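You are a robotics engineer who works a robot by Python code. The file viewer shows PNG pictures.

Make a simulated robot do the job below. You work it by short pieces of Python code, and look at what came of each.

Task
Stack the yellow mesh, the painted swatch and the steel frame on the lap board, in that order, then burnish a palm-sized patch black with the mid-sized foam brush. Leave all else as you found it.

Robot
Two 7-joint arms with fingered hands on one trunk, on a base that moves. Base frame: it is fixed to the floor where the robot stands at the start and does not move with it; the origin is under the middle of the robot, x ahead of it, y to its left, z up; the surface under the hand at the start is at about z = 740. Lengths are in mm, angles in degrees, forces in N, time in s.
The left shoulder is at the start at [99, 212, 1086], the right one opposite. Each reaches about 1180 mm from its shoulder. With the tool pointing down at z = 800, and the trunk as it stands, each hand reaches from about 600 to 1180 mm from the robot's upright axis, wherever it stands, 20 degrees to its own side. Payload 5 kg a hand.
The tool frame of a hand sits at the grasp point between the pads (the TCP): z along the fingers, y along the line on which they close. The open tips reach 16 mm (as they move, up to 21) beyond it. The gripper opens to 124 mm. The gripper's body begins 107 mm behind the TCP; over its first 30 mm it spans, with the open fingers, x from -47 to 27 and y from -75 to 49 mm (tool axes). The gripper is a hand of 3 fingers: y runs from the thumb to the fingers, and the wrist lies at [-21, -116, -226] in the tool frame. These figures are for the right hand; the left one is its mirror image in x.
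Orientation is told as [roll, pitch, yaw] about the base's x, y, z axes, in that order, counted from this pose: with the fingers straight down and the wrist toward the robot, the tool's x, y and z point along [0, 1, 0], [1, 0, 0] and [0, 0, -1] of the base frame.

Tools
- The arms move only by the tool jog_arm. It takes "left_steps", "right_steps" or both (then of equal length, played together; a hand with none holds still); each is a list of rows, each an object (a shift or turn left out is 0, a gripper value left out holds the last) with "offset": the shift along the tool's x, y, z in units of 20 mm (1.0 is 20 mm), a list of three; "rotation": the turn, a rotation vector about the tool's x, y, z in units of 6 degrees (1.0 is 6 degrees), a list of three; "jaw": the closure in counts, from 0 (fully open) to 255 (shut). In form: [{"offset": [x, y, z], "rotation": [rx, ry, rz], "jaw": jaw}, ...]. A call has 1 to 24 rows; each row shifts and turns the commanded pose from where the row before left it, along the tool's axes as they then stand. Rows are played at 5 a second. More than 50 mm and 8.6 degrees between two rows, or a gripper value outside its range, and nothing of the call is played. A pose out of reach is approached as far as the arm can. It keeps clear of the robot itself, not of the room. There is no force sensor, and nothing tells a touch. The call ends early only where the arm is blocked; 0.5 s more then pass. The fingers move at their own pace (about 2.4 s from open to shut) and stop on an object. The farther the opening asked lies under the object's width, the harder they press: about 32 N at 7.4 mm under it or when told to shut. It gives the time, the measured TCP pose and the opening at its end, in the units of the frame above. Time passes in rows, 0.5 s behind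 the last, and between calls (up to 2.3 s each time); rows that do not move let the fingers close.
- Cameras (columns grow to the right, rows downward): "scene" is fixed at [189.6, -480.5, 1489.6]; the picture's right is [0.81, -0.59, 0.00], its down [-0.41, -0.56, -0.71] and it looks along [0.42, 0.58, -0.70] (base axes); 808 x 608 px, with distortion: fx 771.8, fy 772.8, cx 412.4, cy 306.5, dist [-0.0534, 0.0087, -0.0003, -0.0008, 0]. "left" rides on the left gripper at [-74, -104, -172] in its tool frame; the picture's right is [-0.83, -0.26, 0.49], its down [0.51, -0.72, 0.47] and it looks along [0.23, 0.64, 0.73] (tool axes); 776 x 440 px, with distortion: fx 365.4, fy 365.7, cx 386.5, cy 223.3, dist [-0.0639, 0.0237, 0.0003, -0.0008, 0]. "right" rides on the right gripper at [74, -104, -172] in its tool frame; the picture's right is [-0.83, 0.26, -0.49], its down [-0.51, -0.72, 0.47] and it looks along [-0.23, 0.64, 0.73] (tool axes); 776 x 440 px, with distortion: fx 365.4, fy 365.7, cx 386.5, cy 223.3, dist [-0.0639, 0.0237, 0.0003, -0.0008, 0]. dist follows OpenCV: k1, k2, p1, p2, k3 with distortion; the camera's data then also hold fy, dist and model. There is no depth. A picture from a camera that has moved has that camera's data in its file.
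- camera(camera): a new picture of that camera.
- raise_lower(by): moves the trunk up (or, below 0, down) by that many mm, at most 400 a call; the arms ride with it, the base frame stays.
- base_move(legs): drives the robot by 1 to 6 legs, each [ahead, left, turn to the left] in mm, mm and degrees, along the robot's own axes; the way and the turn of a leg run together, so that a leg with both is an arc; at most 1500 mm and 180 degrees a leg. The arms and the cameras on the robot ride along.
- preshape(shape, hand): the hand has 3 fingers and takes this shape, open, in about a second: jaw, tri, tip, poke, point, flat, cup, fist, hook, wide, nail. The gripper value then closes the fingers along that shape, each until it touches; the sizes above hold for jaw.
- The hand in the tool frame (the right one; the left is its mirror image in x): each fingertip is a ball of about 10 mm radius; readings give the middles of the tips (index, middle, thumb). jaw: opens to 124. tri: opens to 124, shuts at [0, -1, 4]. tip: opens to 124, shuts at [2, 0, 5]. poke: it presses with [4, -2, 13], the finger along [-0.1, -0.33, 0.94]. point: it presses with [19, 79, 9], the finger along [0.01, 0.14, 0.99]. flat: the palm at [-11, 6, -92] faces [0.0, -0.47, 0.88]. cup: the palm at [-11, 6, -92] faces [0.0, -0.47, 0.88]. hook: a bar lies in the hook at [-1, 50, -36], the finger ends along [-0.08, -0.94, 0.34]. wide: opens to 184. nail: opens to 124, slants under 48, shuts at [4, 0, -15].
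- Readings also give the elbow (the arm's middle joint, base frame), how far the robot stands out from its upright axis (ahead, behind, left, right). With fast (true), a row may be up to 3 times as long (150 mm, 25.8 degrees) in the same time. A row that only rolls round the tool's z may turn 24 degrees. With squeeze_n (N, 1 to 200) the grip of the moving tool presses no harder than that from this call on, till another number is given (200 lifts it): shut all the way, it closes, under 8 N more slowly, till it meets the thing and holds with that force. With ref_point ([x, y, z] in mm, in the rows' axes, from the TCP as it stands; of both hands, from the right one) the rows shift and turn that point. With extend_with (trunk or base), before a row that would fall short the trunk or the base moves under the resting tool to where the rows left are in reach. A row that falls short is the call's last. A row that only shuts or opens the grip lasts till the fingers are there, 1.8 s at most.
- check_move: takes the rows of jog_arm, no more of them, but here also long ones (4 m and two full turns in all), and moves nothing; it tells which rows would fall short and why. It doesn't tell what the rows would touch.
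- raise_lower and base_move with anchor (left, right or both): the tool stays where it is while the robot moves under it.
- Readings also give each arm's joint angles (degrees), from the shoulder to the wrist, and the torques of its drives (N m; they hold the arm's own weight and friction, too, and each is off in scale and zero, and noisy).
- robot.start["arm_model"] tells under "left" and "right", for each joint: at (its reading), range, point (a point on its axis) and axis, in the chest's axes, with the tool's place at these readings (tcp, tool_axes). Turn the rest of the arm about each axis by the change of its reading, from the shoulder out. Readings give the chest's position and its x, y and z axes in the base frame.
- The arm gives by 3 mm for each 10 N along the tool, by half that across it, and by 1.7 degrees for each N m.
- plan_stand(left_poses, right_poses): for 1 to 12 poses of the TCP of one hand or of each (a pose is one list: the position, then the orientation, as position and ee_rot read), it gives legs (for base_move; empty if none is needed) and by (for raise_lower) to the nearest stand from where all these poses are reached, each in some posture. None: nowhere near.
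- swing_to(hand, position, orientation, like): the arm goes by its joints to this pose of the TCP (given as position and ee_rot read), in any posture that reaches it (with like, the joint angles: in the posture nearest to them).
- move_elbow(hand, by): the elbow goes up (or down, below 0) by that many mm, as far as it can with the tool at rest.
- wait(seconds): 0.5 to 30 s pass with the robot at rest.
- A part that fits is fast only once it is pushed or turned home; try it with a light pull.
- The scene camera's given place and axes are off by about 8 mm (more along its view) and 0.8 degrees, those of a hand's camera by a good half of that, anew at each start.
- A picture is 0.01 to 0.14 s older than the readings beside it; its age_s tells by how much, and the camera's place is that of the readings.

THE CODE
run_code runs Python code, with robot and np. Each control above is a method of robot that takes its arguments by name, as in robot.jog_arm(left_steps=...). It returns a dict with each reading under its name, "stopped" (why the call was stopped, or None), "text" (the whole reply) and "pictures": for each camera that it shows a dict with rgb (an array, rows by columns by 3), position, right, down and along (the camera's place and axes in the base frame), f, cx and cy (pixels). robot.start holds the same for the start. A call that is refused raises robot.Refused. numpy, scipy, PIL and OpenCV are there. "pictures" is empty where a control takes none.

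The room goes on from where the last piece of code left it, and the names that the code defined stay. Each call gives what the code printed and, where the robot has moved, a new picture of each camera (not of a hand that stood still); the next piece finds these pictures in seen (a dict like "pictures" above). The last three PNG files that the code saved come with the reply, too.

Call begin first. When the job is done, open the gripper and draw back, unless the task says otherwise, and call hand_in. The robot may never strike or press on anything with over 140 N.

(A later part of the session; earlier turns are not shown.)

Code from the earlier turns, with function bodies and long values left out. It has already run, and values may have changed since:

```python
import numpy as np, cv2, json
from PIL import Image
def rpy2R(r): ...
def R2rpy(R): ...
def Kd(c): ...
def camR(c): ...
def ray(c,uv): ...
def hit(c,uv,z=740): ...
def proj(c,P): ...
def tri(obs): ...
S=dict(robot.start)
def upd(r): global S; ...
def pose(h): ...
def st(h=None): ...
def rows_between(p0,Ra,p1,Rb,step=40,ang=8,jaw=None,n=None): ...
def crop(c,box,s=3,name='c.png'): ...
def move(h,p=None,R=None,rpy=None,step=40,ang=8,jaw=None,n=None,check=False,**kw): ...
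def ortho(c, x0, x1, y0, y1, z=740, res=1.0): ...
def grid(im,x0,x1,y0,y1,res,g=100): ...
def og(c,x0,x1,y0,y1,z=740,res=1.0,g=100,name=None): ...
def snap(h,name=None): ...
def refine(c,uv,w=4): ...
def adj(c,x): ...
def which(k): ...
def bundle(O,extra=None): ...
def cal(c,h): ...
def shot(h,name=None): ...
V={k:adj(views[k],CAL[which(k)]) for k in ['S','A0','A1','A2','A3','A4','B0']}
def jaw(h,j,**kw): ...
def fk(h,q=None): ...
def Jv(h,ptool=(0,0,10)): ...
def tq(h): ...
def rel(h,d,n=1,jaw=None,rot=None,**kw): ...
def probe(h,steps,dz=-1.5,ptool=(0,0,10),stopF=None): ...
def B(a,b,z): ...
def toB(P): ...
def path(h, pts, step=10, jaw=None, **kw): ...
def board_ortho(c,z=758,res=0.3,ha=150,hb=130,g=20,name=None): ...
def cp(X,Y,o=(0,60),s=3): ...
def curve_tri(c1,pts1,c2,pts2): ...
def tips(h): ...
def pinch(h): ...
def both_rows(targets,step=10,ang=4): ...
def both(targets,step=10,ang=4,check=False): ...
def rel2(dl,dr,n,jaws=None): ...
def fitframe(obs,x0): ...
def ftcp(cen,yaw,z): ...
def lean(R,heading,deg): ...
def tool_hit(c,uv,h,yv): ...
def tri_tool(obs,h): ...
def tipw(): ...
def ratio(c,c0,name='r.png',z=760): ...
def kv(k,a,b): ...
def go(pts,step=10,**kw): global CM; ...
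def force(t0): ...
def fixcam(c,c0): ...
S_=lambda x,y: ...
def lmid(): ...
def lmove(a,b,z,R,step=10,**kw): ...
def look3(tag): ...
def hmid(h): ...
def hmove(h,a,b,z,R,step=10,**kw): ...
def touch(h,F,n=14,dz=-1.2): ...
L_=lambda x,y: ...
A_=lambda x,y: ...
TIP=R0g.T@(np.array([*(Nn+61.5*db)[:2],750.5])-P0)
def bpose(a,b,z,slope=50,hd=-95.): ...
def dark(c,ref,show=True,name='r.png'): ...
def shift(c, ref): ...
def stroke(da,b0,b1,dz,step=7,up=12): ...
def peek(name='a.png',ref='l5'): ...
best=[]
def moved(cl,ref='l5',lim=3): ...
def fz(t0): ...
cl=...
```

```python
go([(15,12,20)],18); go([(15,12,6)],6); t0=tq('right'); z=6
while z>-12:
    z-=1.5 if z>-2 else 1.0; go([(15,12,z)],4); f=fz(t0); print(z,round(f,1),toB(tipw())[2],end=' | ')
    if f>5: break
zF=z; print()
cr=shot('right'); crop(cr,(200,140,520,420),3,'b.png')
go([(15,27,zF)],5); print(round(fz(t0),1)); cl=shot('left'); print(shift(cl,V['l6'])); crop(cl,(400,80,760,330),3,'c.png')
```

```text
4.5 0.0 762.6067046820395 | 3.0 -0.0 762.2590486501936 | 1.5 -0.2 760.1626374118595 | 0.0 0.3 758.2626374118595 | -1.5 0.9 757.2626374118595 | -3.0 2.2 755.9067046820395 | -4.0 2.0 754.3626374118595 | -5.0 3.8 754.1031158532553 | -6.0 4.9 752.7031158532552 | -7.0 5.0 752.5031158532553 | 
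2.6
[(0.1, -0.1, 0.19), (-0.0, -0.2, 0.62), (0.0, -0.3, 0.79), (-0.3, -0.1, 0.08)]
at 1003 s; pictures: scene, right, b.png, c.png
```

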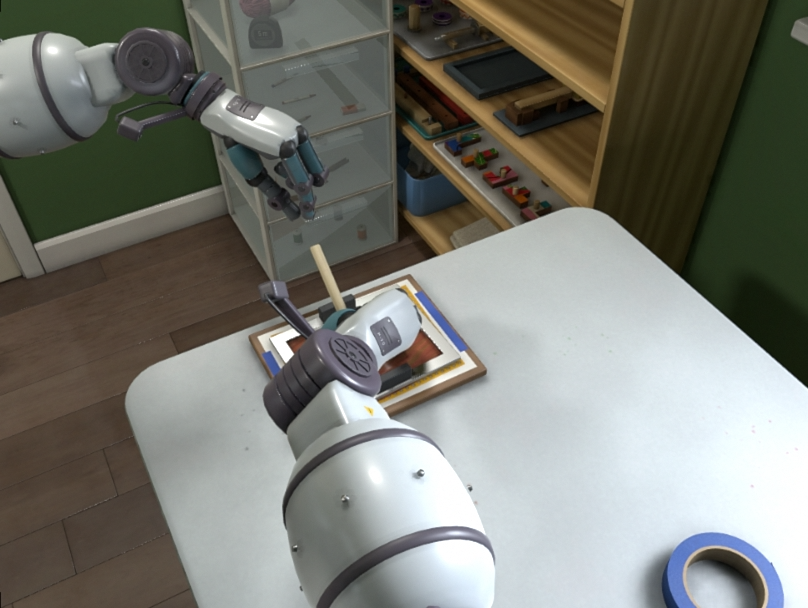

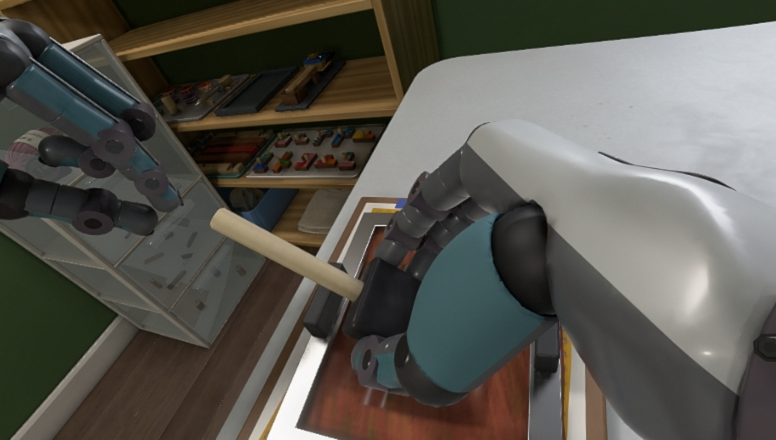

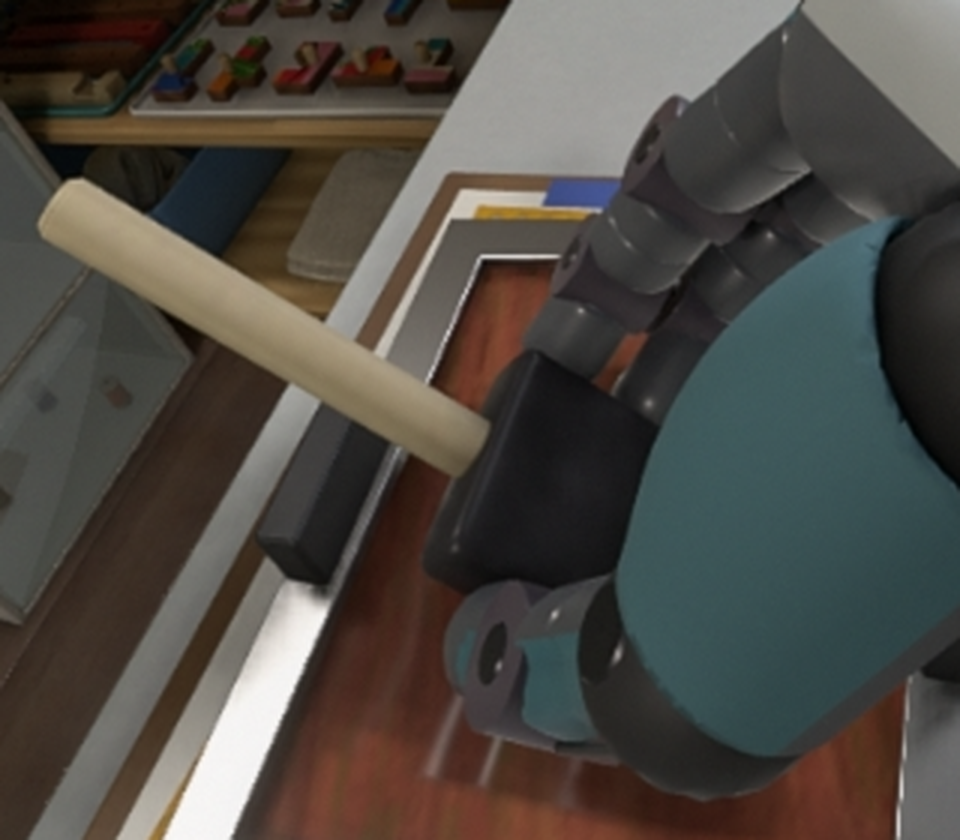

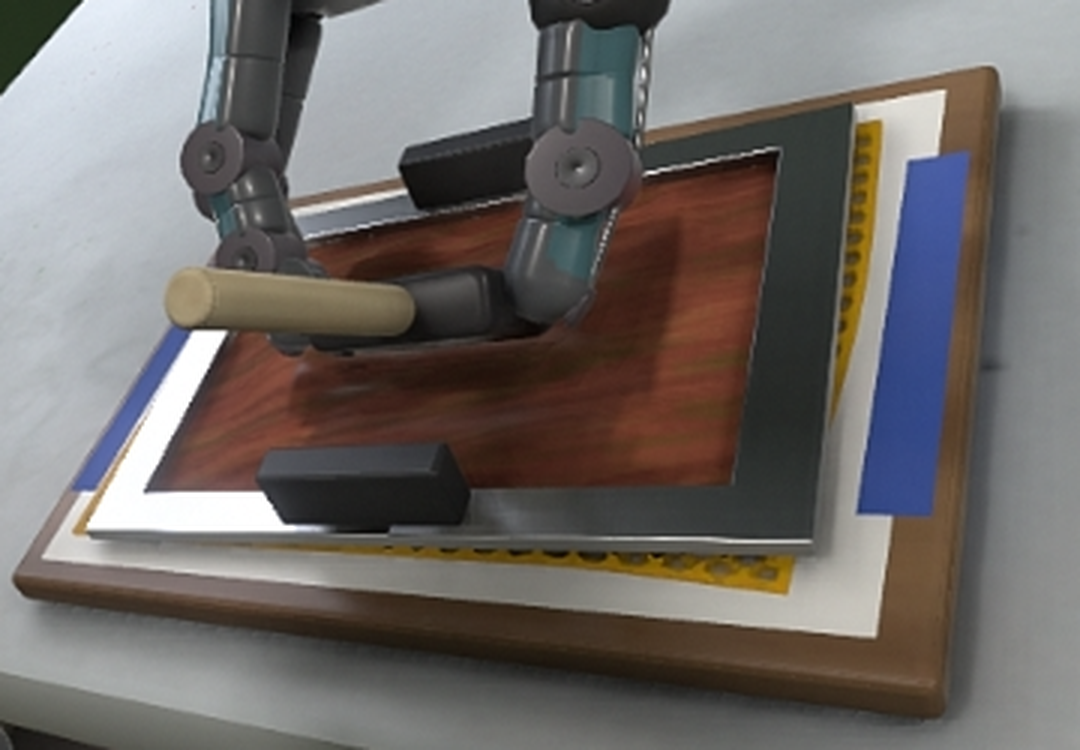

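```python
jaw('right',255,squeeze_n=200); print(S['right_width'],S['right_fingertips'])
go([(15,29,zF-2)],2); print(round(fz(t0),1))
go([(15,42,zF-2)],4); print(round(fz(t0),1))
cr=shot('right'); crop(cr,(200,140,520,420),3,'b.png')
go([(15,44,12)],6)
cl=peek(); dark(cl,V['l6'])
```

```text
42.8 [[10.3, 31.8, 5.6], [-16.2, 32.7, 3.9], [-0.5, -31.8, 3.1]]
3.6
2.5
[(0.3, -0.2, 0.22), (0.1, -0.2, 0.71), (0.1, -0.4, 0.76), (-0.0, -0.0, 0.77)] 42.1
b:    [50, 40, 30, 20, 10, 0, -10, -20, -30, -40, -50, -60]
  40  96 100 100  99 104  97  95  99 100  90 105  72   |    76 105  82  66  78  74  62  66  62  64  83  56
  30  97  99 103  96  96  99  95 100 101  93 103  80   |    66  82  59  62  66  66  59  65  62  63  88  57
  20  98 100 100 100  96  97  95 100 103  94 102  83   |    61  65  61  61  65  65  62  65  66  72  85  48
  10  98 103  98 101 100  98  97  98 101  96 102  86   |    58  62  61  58  66  64  67  67  69  82  76  45
   0  99 101 102  95 102 100 101 100 100  97 101  86   |    54  66  64  62  70  65  66  65  72  72  71  43
 -10  97  99  97  96  97 100 100  98 101  97  99  86   |    48  63  65  60  70  64  63  67  71  68  69  43
 -20  92 100  98  98  96  99  98  98 102  98 100  91   |    55  64  61  62  67  67  62  66  70  73  68  42
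 -30 100  99  99  98  99 101 101  97 100  90 104  93   |    61  66  66  61  66  69  64  63  74  73  75  41
 -40 100 100  99 102  99 102 100  99  96  92 100  92   |    65  67  64  61  66  69  65  62  72  77  76  39
 -50 101 100 102 101 100  99 100  98  97  93  98 105   |    72  74  67  65  67  70  65  61  66  80  87  46
 -60  99 101 103 100  99 101 101 100  99  97 100 110   |    87 102  86  80  86  90  97  87  98 101  90  49
 -70  98 101  99 100  99 100 101 101 100  98 102 119   |    97  95  96  90 103 109 106  92 109  96  97  50
at 1008 s; pictures: scene, right, b.png, a.png, r.png
```

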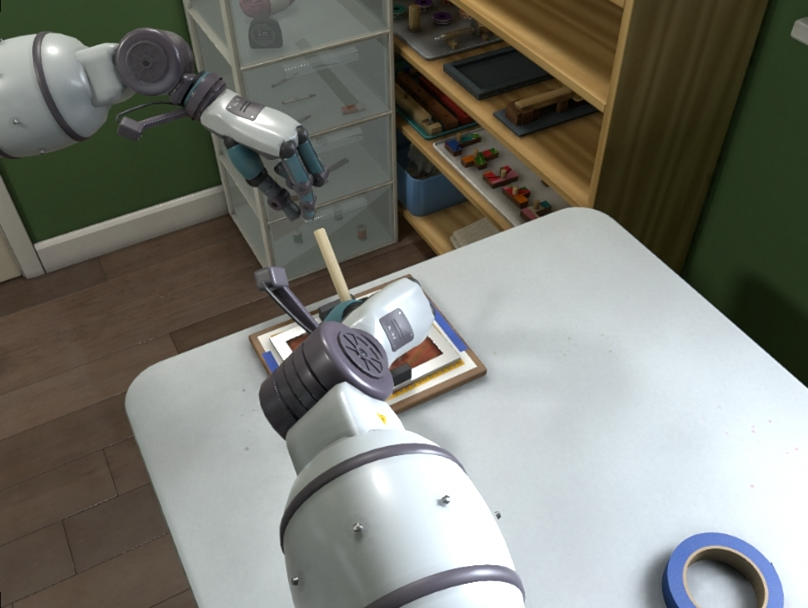

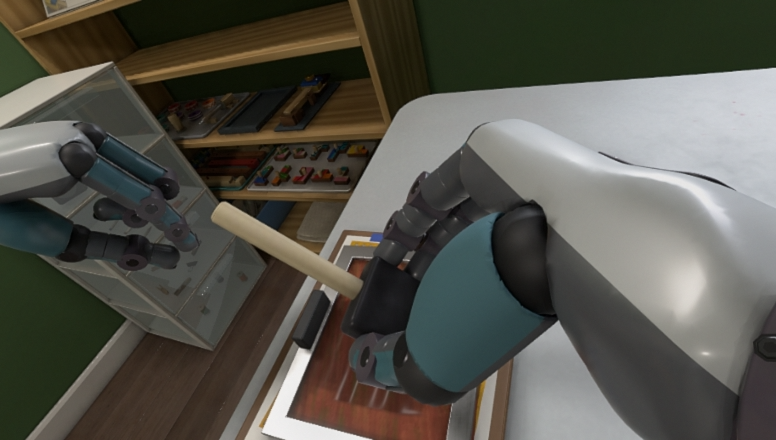

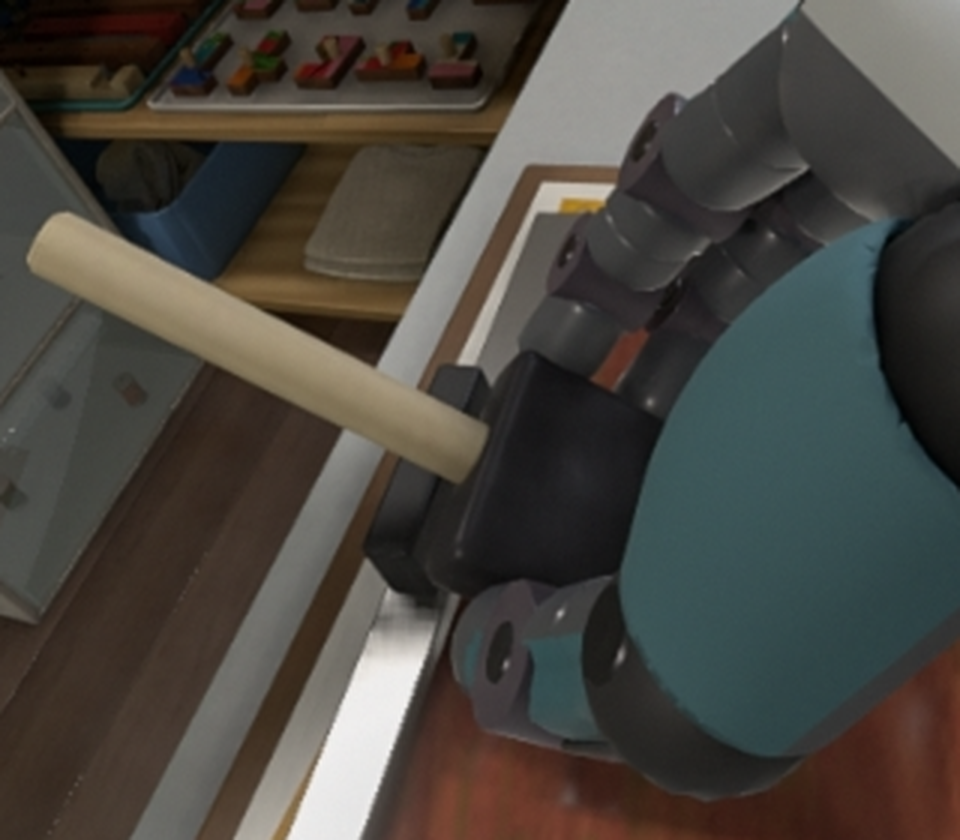

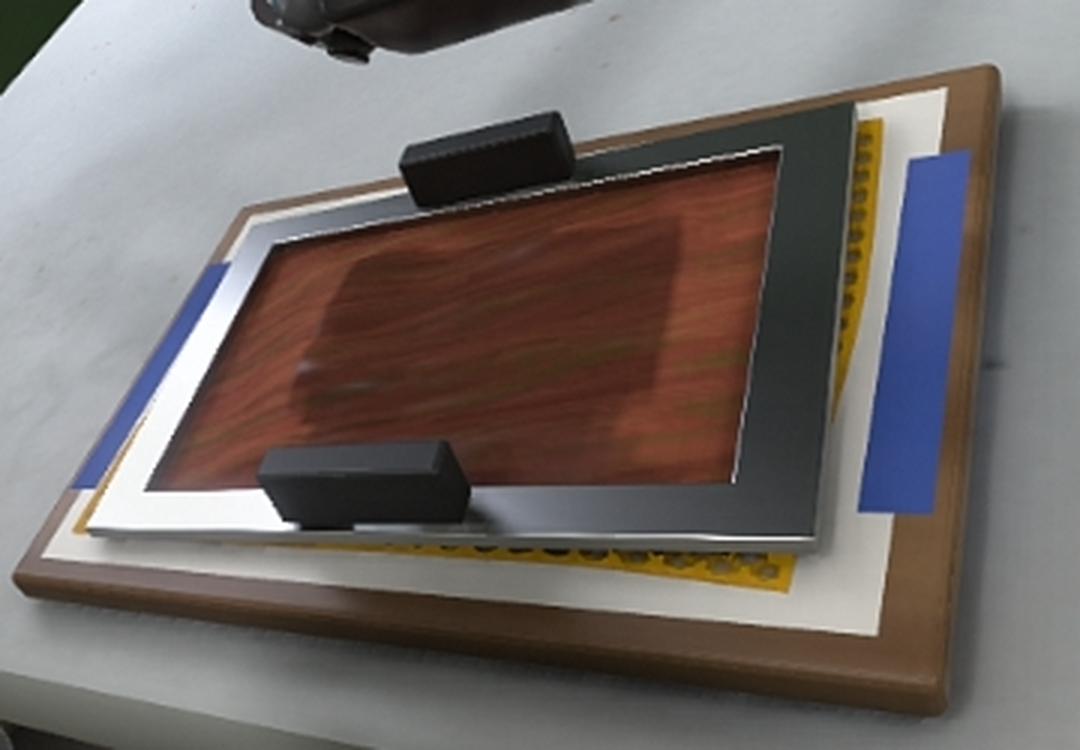

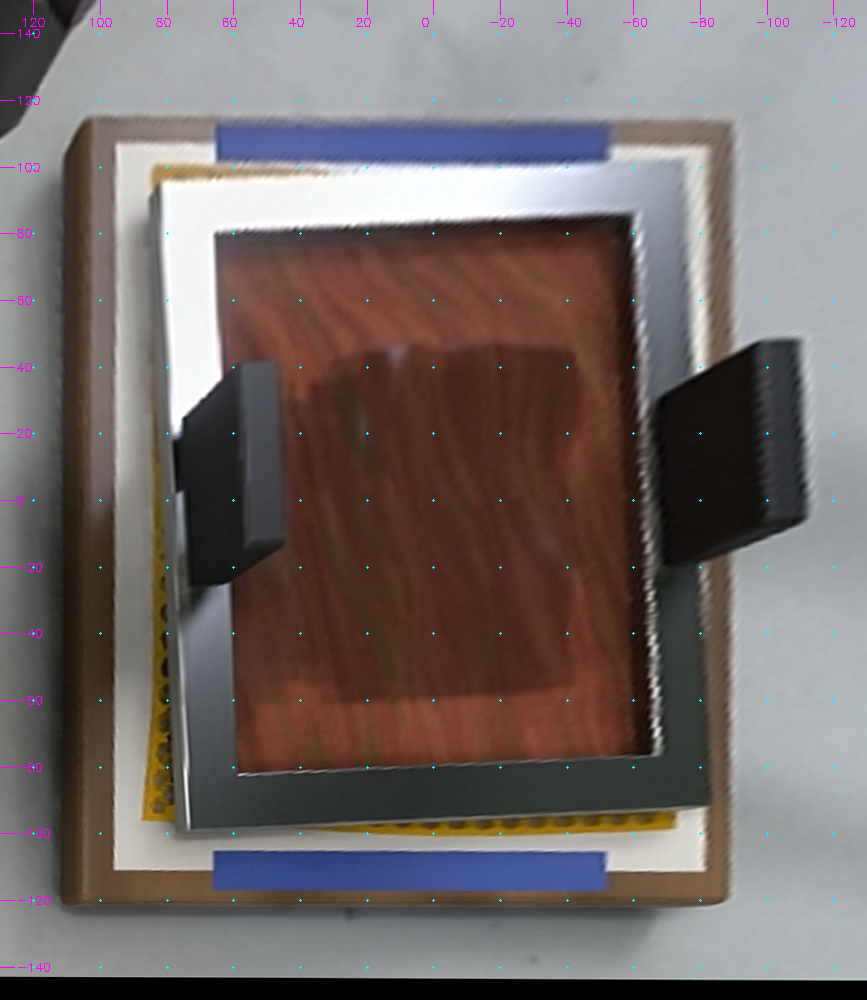

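```python
from PIL import Image
for c in ('scene','left','right'):
    r=robot.camera(camera=c)
    Image.fromarray(r['pictures'][c]['rgb']).save(f'now_{c}.png')
print(r['text'][:1500])
```

```text
taken
at 1008 s; pictures: now_scene.png, now_left.png, now_right.png
```

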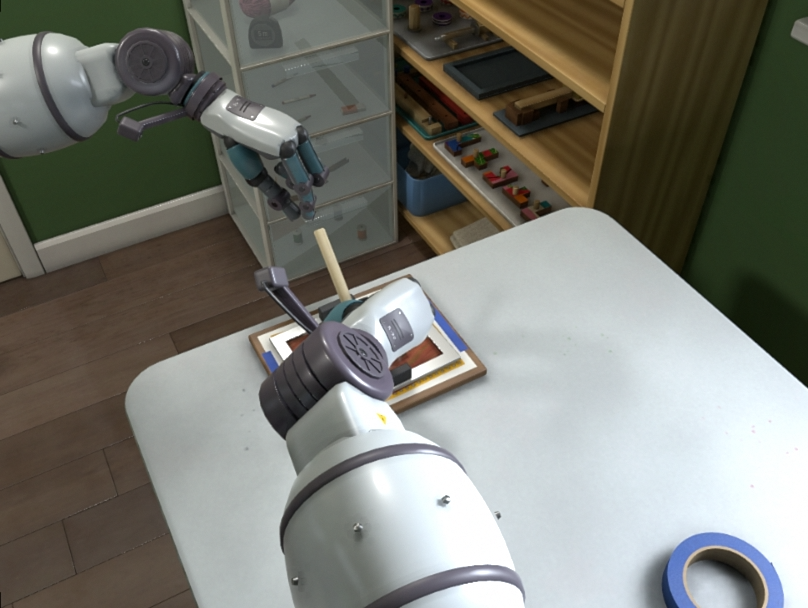

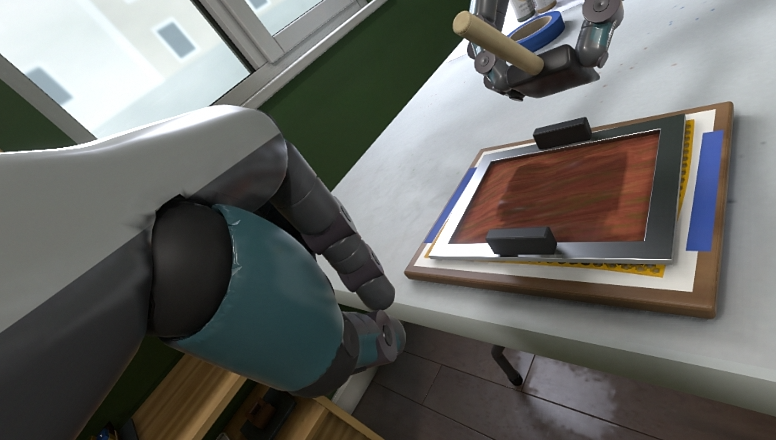

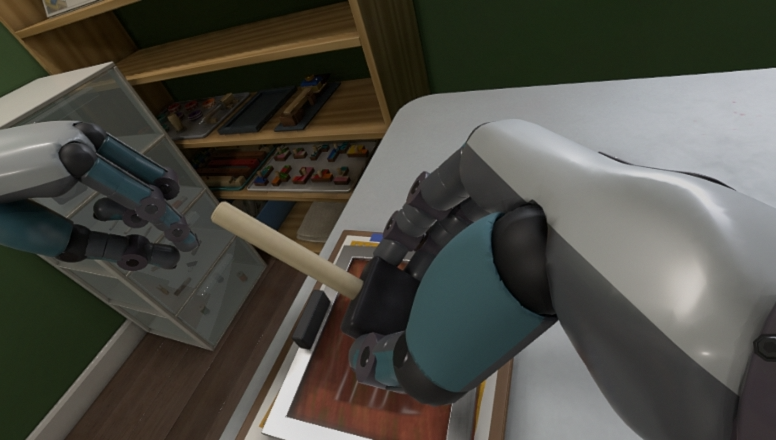

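```python
import os
for f in ('now_scene.png','now_left.png','now_right.png'):
    os.remove(f)
cl=shot('left'); crop(cl,(400,0,760,330),3,'a.png')
dark(cl,V['l6'])
print(list(V.keys()))
print(robot.start['pictures'].keys())
Image.fromarray(robot.start['pictures']['scene']['rgb']).resize((1616,1216),Image.LANCZOS).save('s0.png')
```

```text
b:    [50, 40, 30, 20, 10, 0, -10, -20, -30, -40, -50, -60]
  40  95 100 100  99 103  98  94  98  99  90 105  72   |    76 105  82  67  78  74  62  66  62  64  83  55
  30  97  99 102  95  96  98  95  99 100  93 103  79   |    66  82  59  62  66  66  59  64  61  63  87  57
  20  97  99 100  99  95  97  94  99 103  94 101  82   |    61  64  61  61  64  65  61  64  65  72  84  48
  10  97 102  96  99  99  98  96  97 100  96 102  84   |    57  62  60  58  65  65  67  66  69  81  76  44
   0  97 101 101  95 101  99 101  99 100  97 101  84   |    54  65  64  61  70  65  66  65  71  71  71  42
 -10  96  99  97  95  96  99  99  98 100  96  99  85   |    47  63  65  59  69  64  63  67  70  68  69  42
 -20  91  99  97  98  95  99  98  97 102  99 100  90   |    55  64  61  62  67  67  63  66  70  73  68  41
 -30 100  99  99  97  99 100 100  96  99  90 104  92   |    60  66  66  61  66  68  64  62  73  73  74  41
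 -40 100 100  98 101  98 102 100  98  96  92 100  90   |    65  67  64  60  65  69  65  61  72  77  75  38
 -50 100  99 101 100  99  99  99  98  96  93  98 103   |    72  74  66  65  66  70  65  61  65  80  87  45
 -60  99 101 103 100  99 101 101 100  98  97 100 108   |    86 102  86  80  86  90  97  87  98 101  90  48
 -70  98 101  98 100  99 100 101 101 100  98 102 117   |    97  95  96  90 103 109 106  92 109  97  97  49
['S', 'A0', 'A1', 'A2', 'A3', 'A4', 'B0', 'C1', 'C2', 'C3', 'C4', 'D0', 'D1', 'D2', 'F0', 'F1', 'S2', 'E1', 'E2', 'G0', 'G0L', 'G1', 'r_prop', 'grip0', 'L0', 'r1', 's1', 'l1', 'fpark', 'r2', 'l2', 's2', 'r3', 'l3', 's3', 'r4', 'l4', 's4', 'r5', 'l5', 's5', 'L1', 'l6']
dict_keys(['scene', 'right', 'left'])
at 1008 s; pictures: a.png, r.png, s0.png
```

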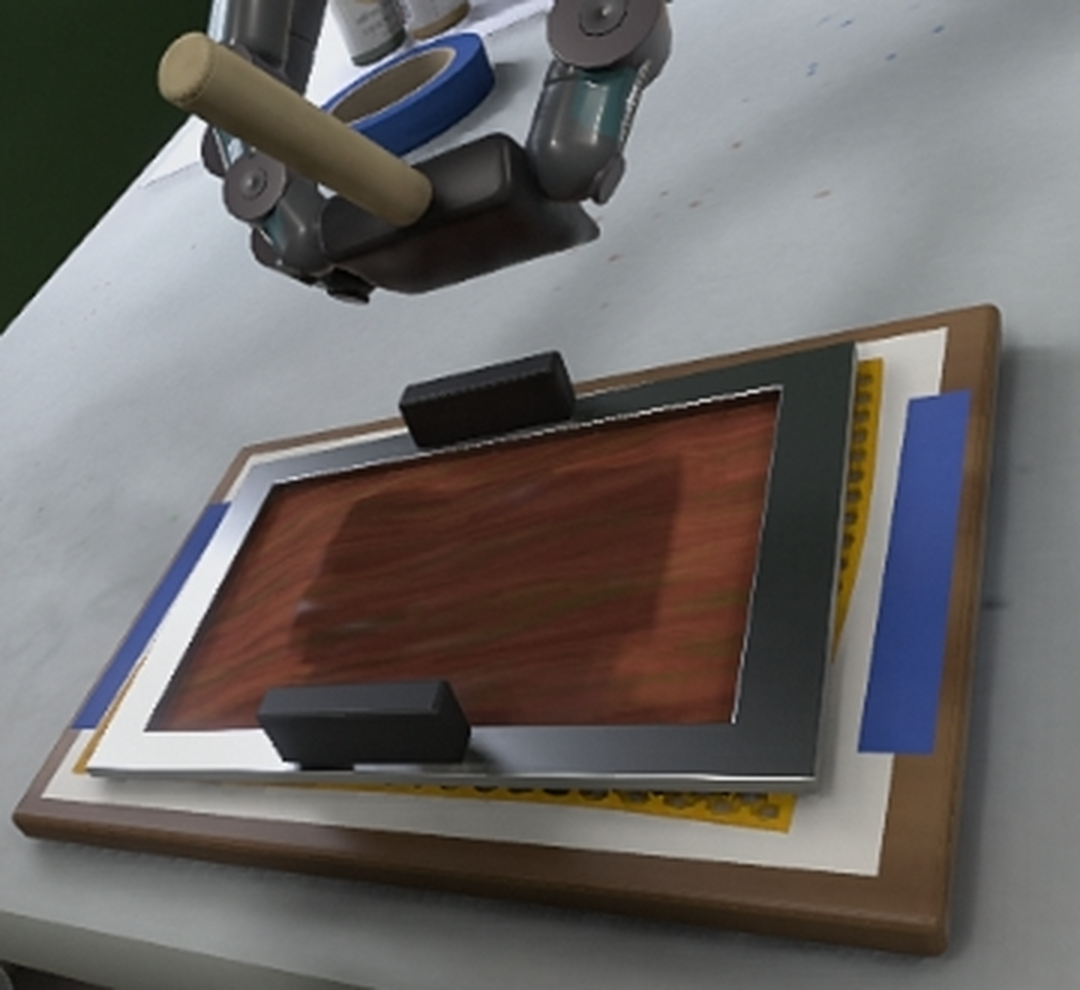

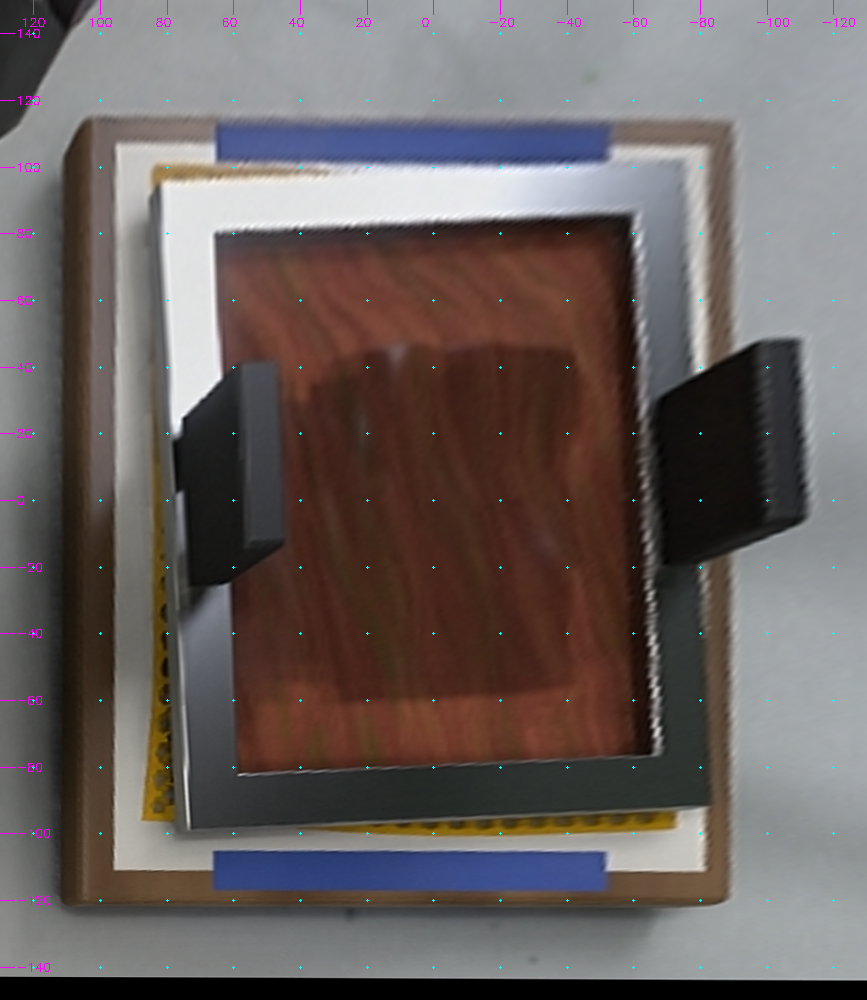

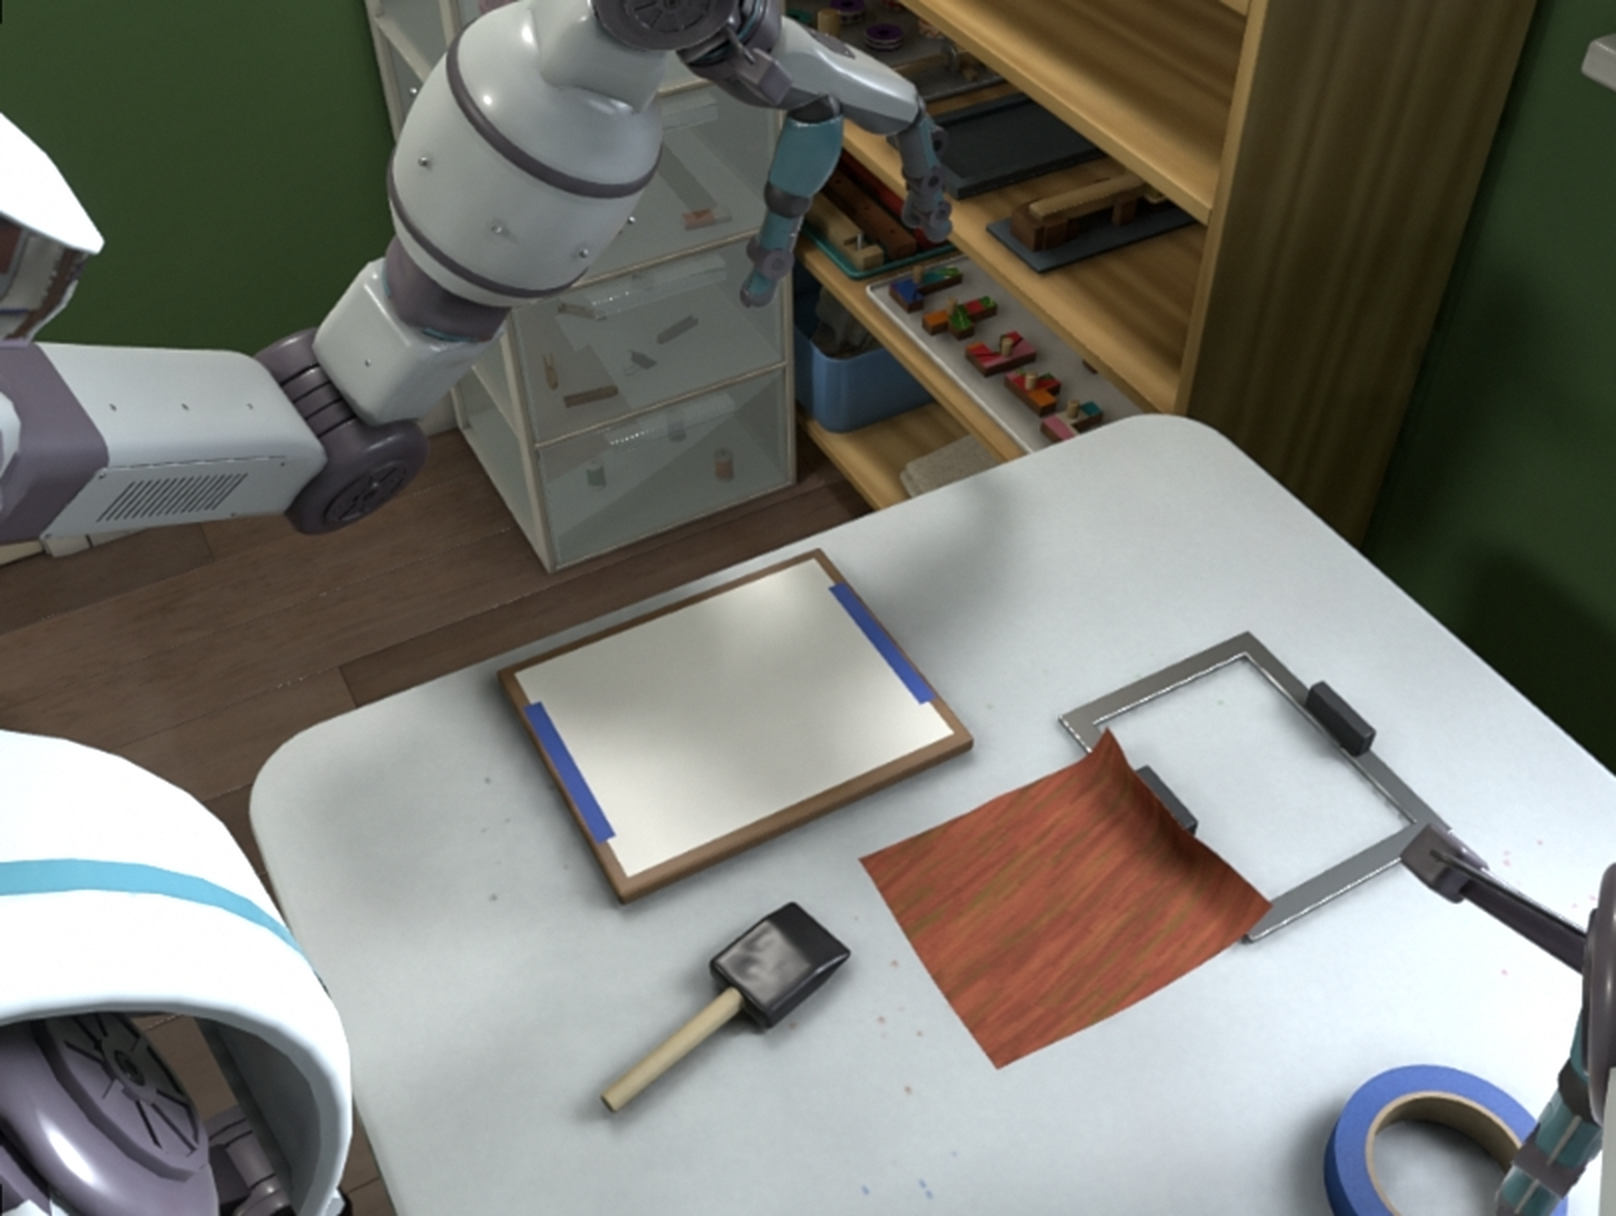

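```python
keys=['A0','A1','A2','A3','A4','B0','C1','C2','C3','C4','D0','D1','D2','F0','F1','E1','E2','G0','G0L','G1']
import cv2
def tile(ks,name):
    ims=[]
    for k in ks:
        im=V[k]['rgb'] if 'rgb' in V[k] else None
        im=cv2.resize(im,(776,440)).copy()
        cv2.putText(im,k,(10,30),cv2.FONT_HERSHEY_SIMPLEX,1,(255,255,0),2)
        ims.append(im)
    while len(ims)%2: ims.append(np.zeros_like(ims[0]))
    Image.fromarray(np.vstack([np.hstack(ims[i:i+2]) for i in range(0,len(ims),2)])).save(name)
tile(keys[:6],'t1.png'); tile(keys[6:13],'t2.png'); tile(keys[13:],'t3.png')
```

```text
at 1008 s; pictures: t1.png, t2.png, t3.png
```

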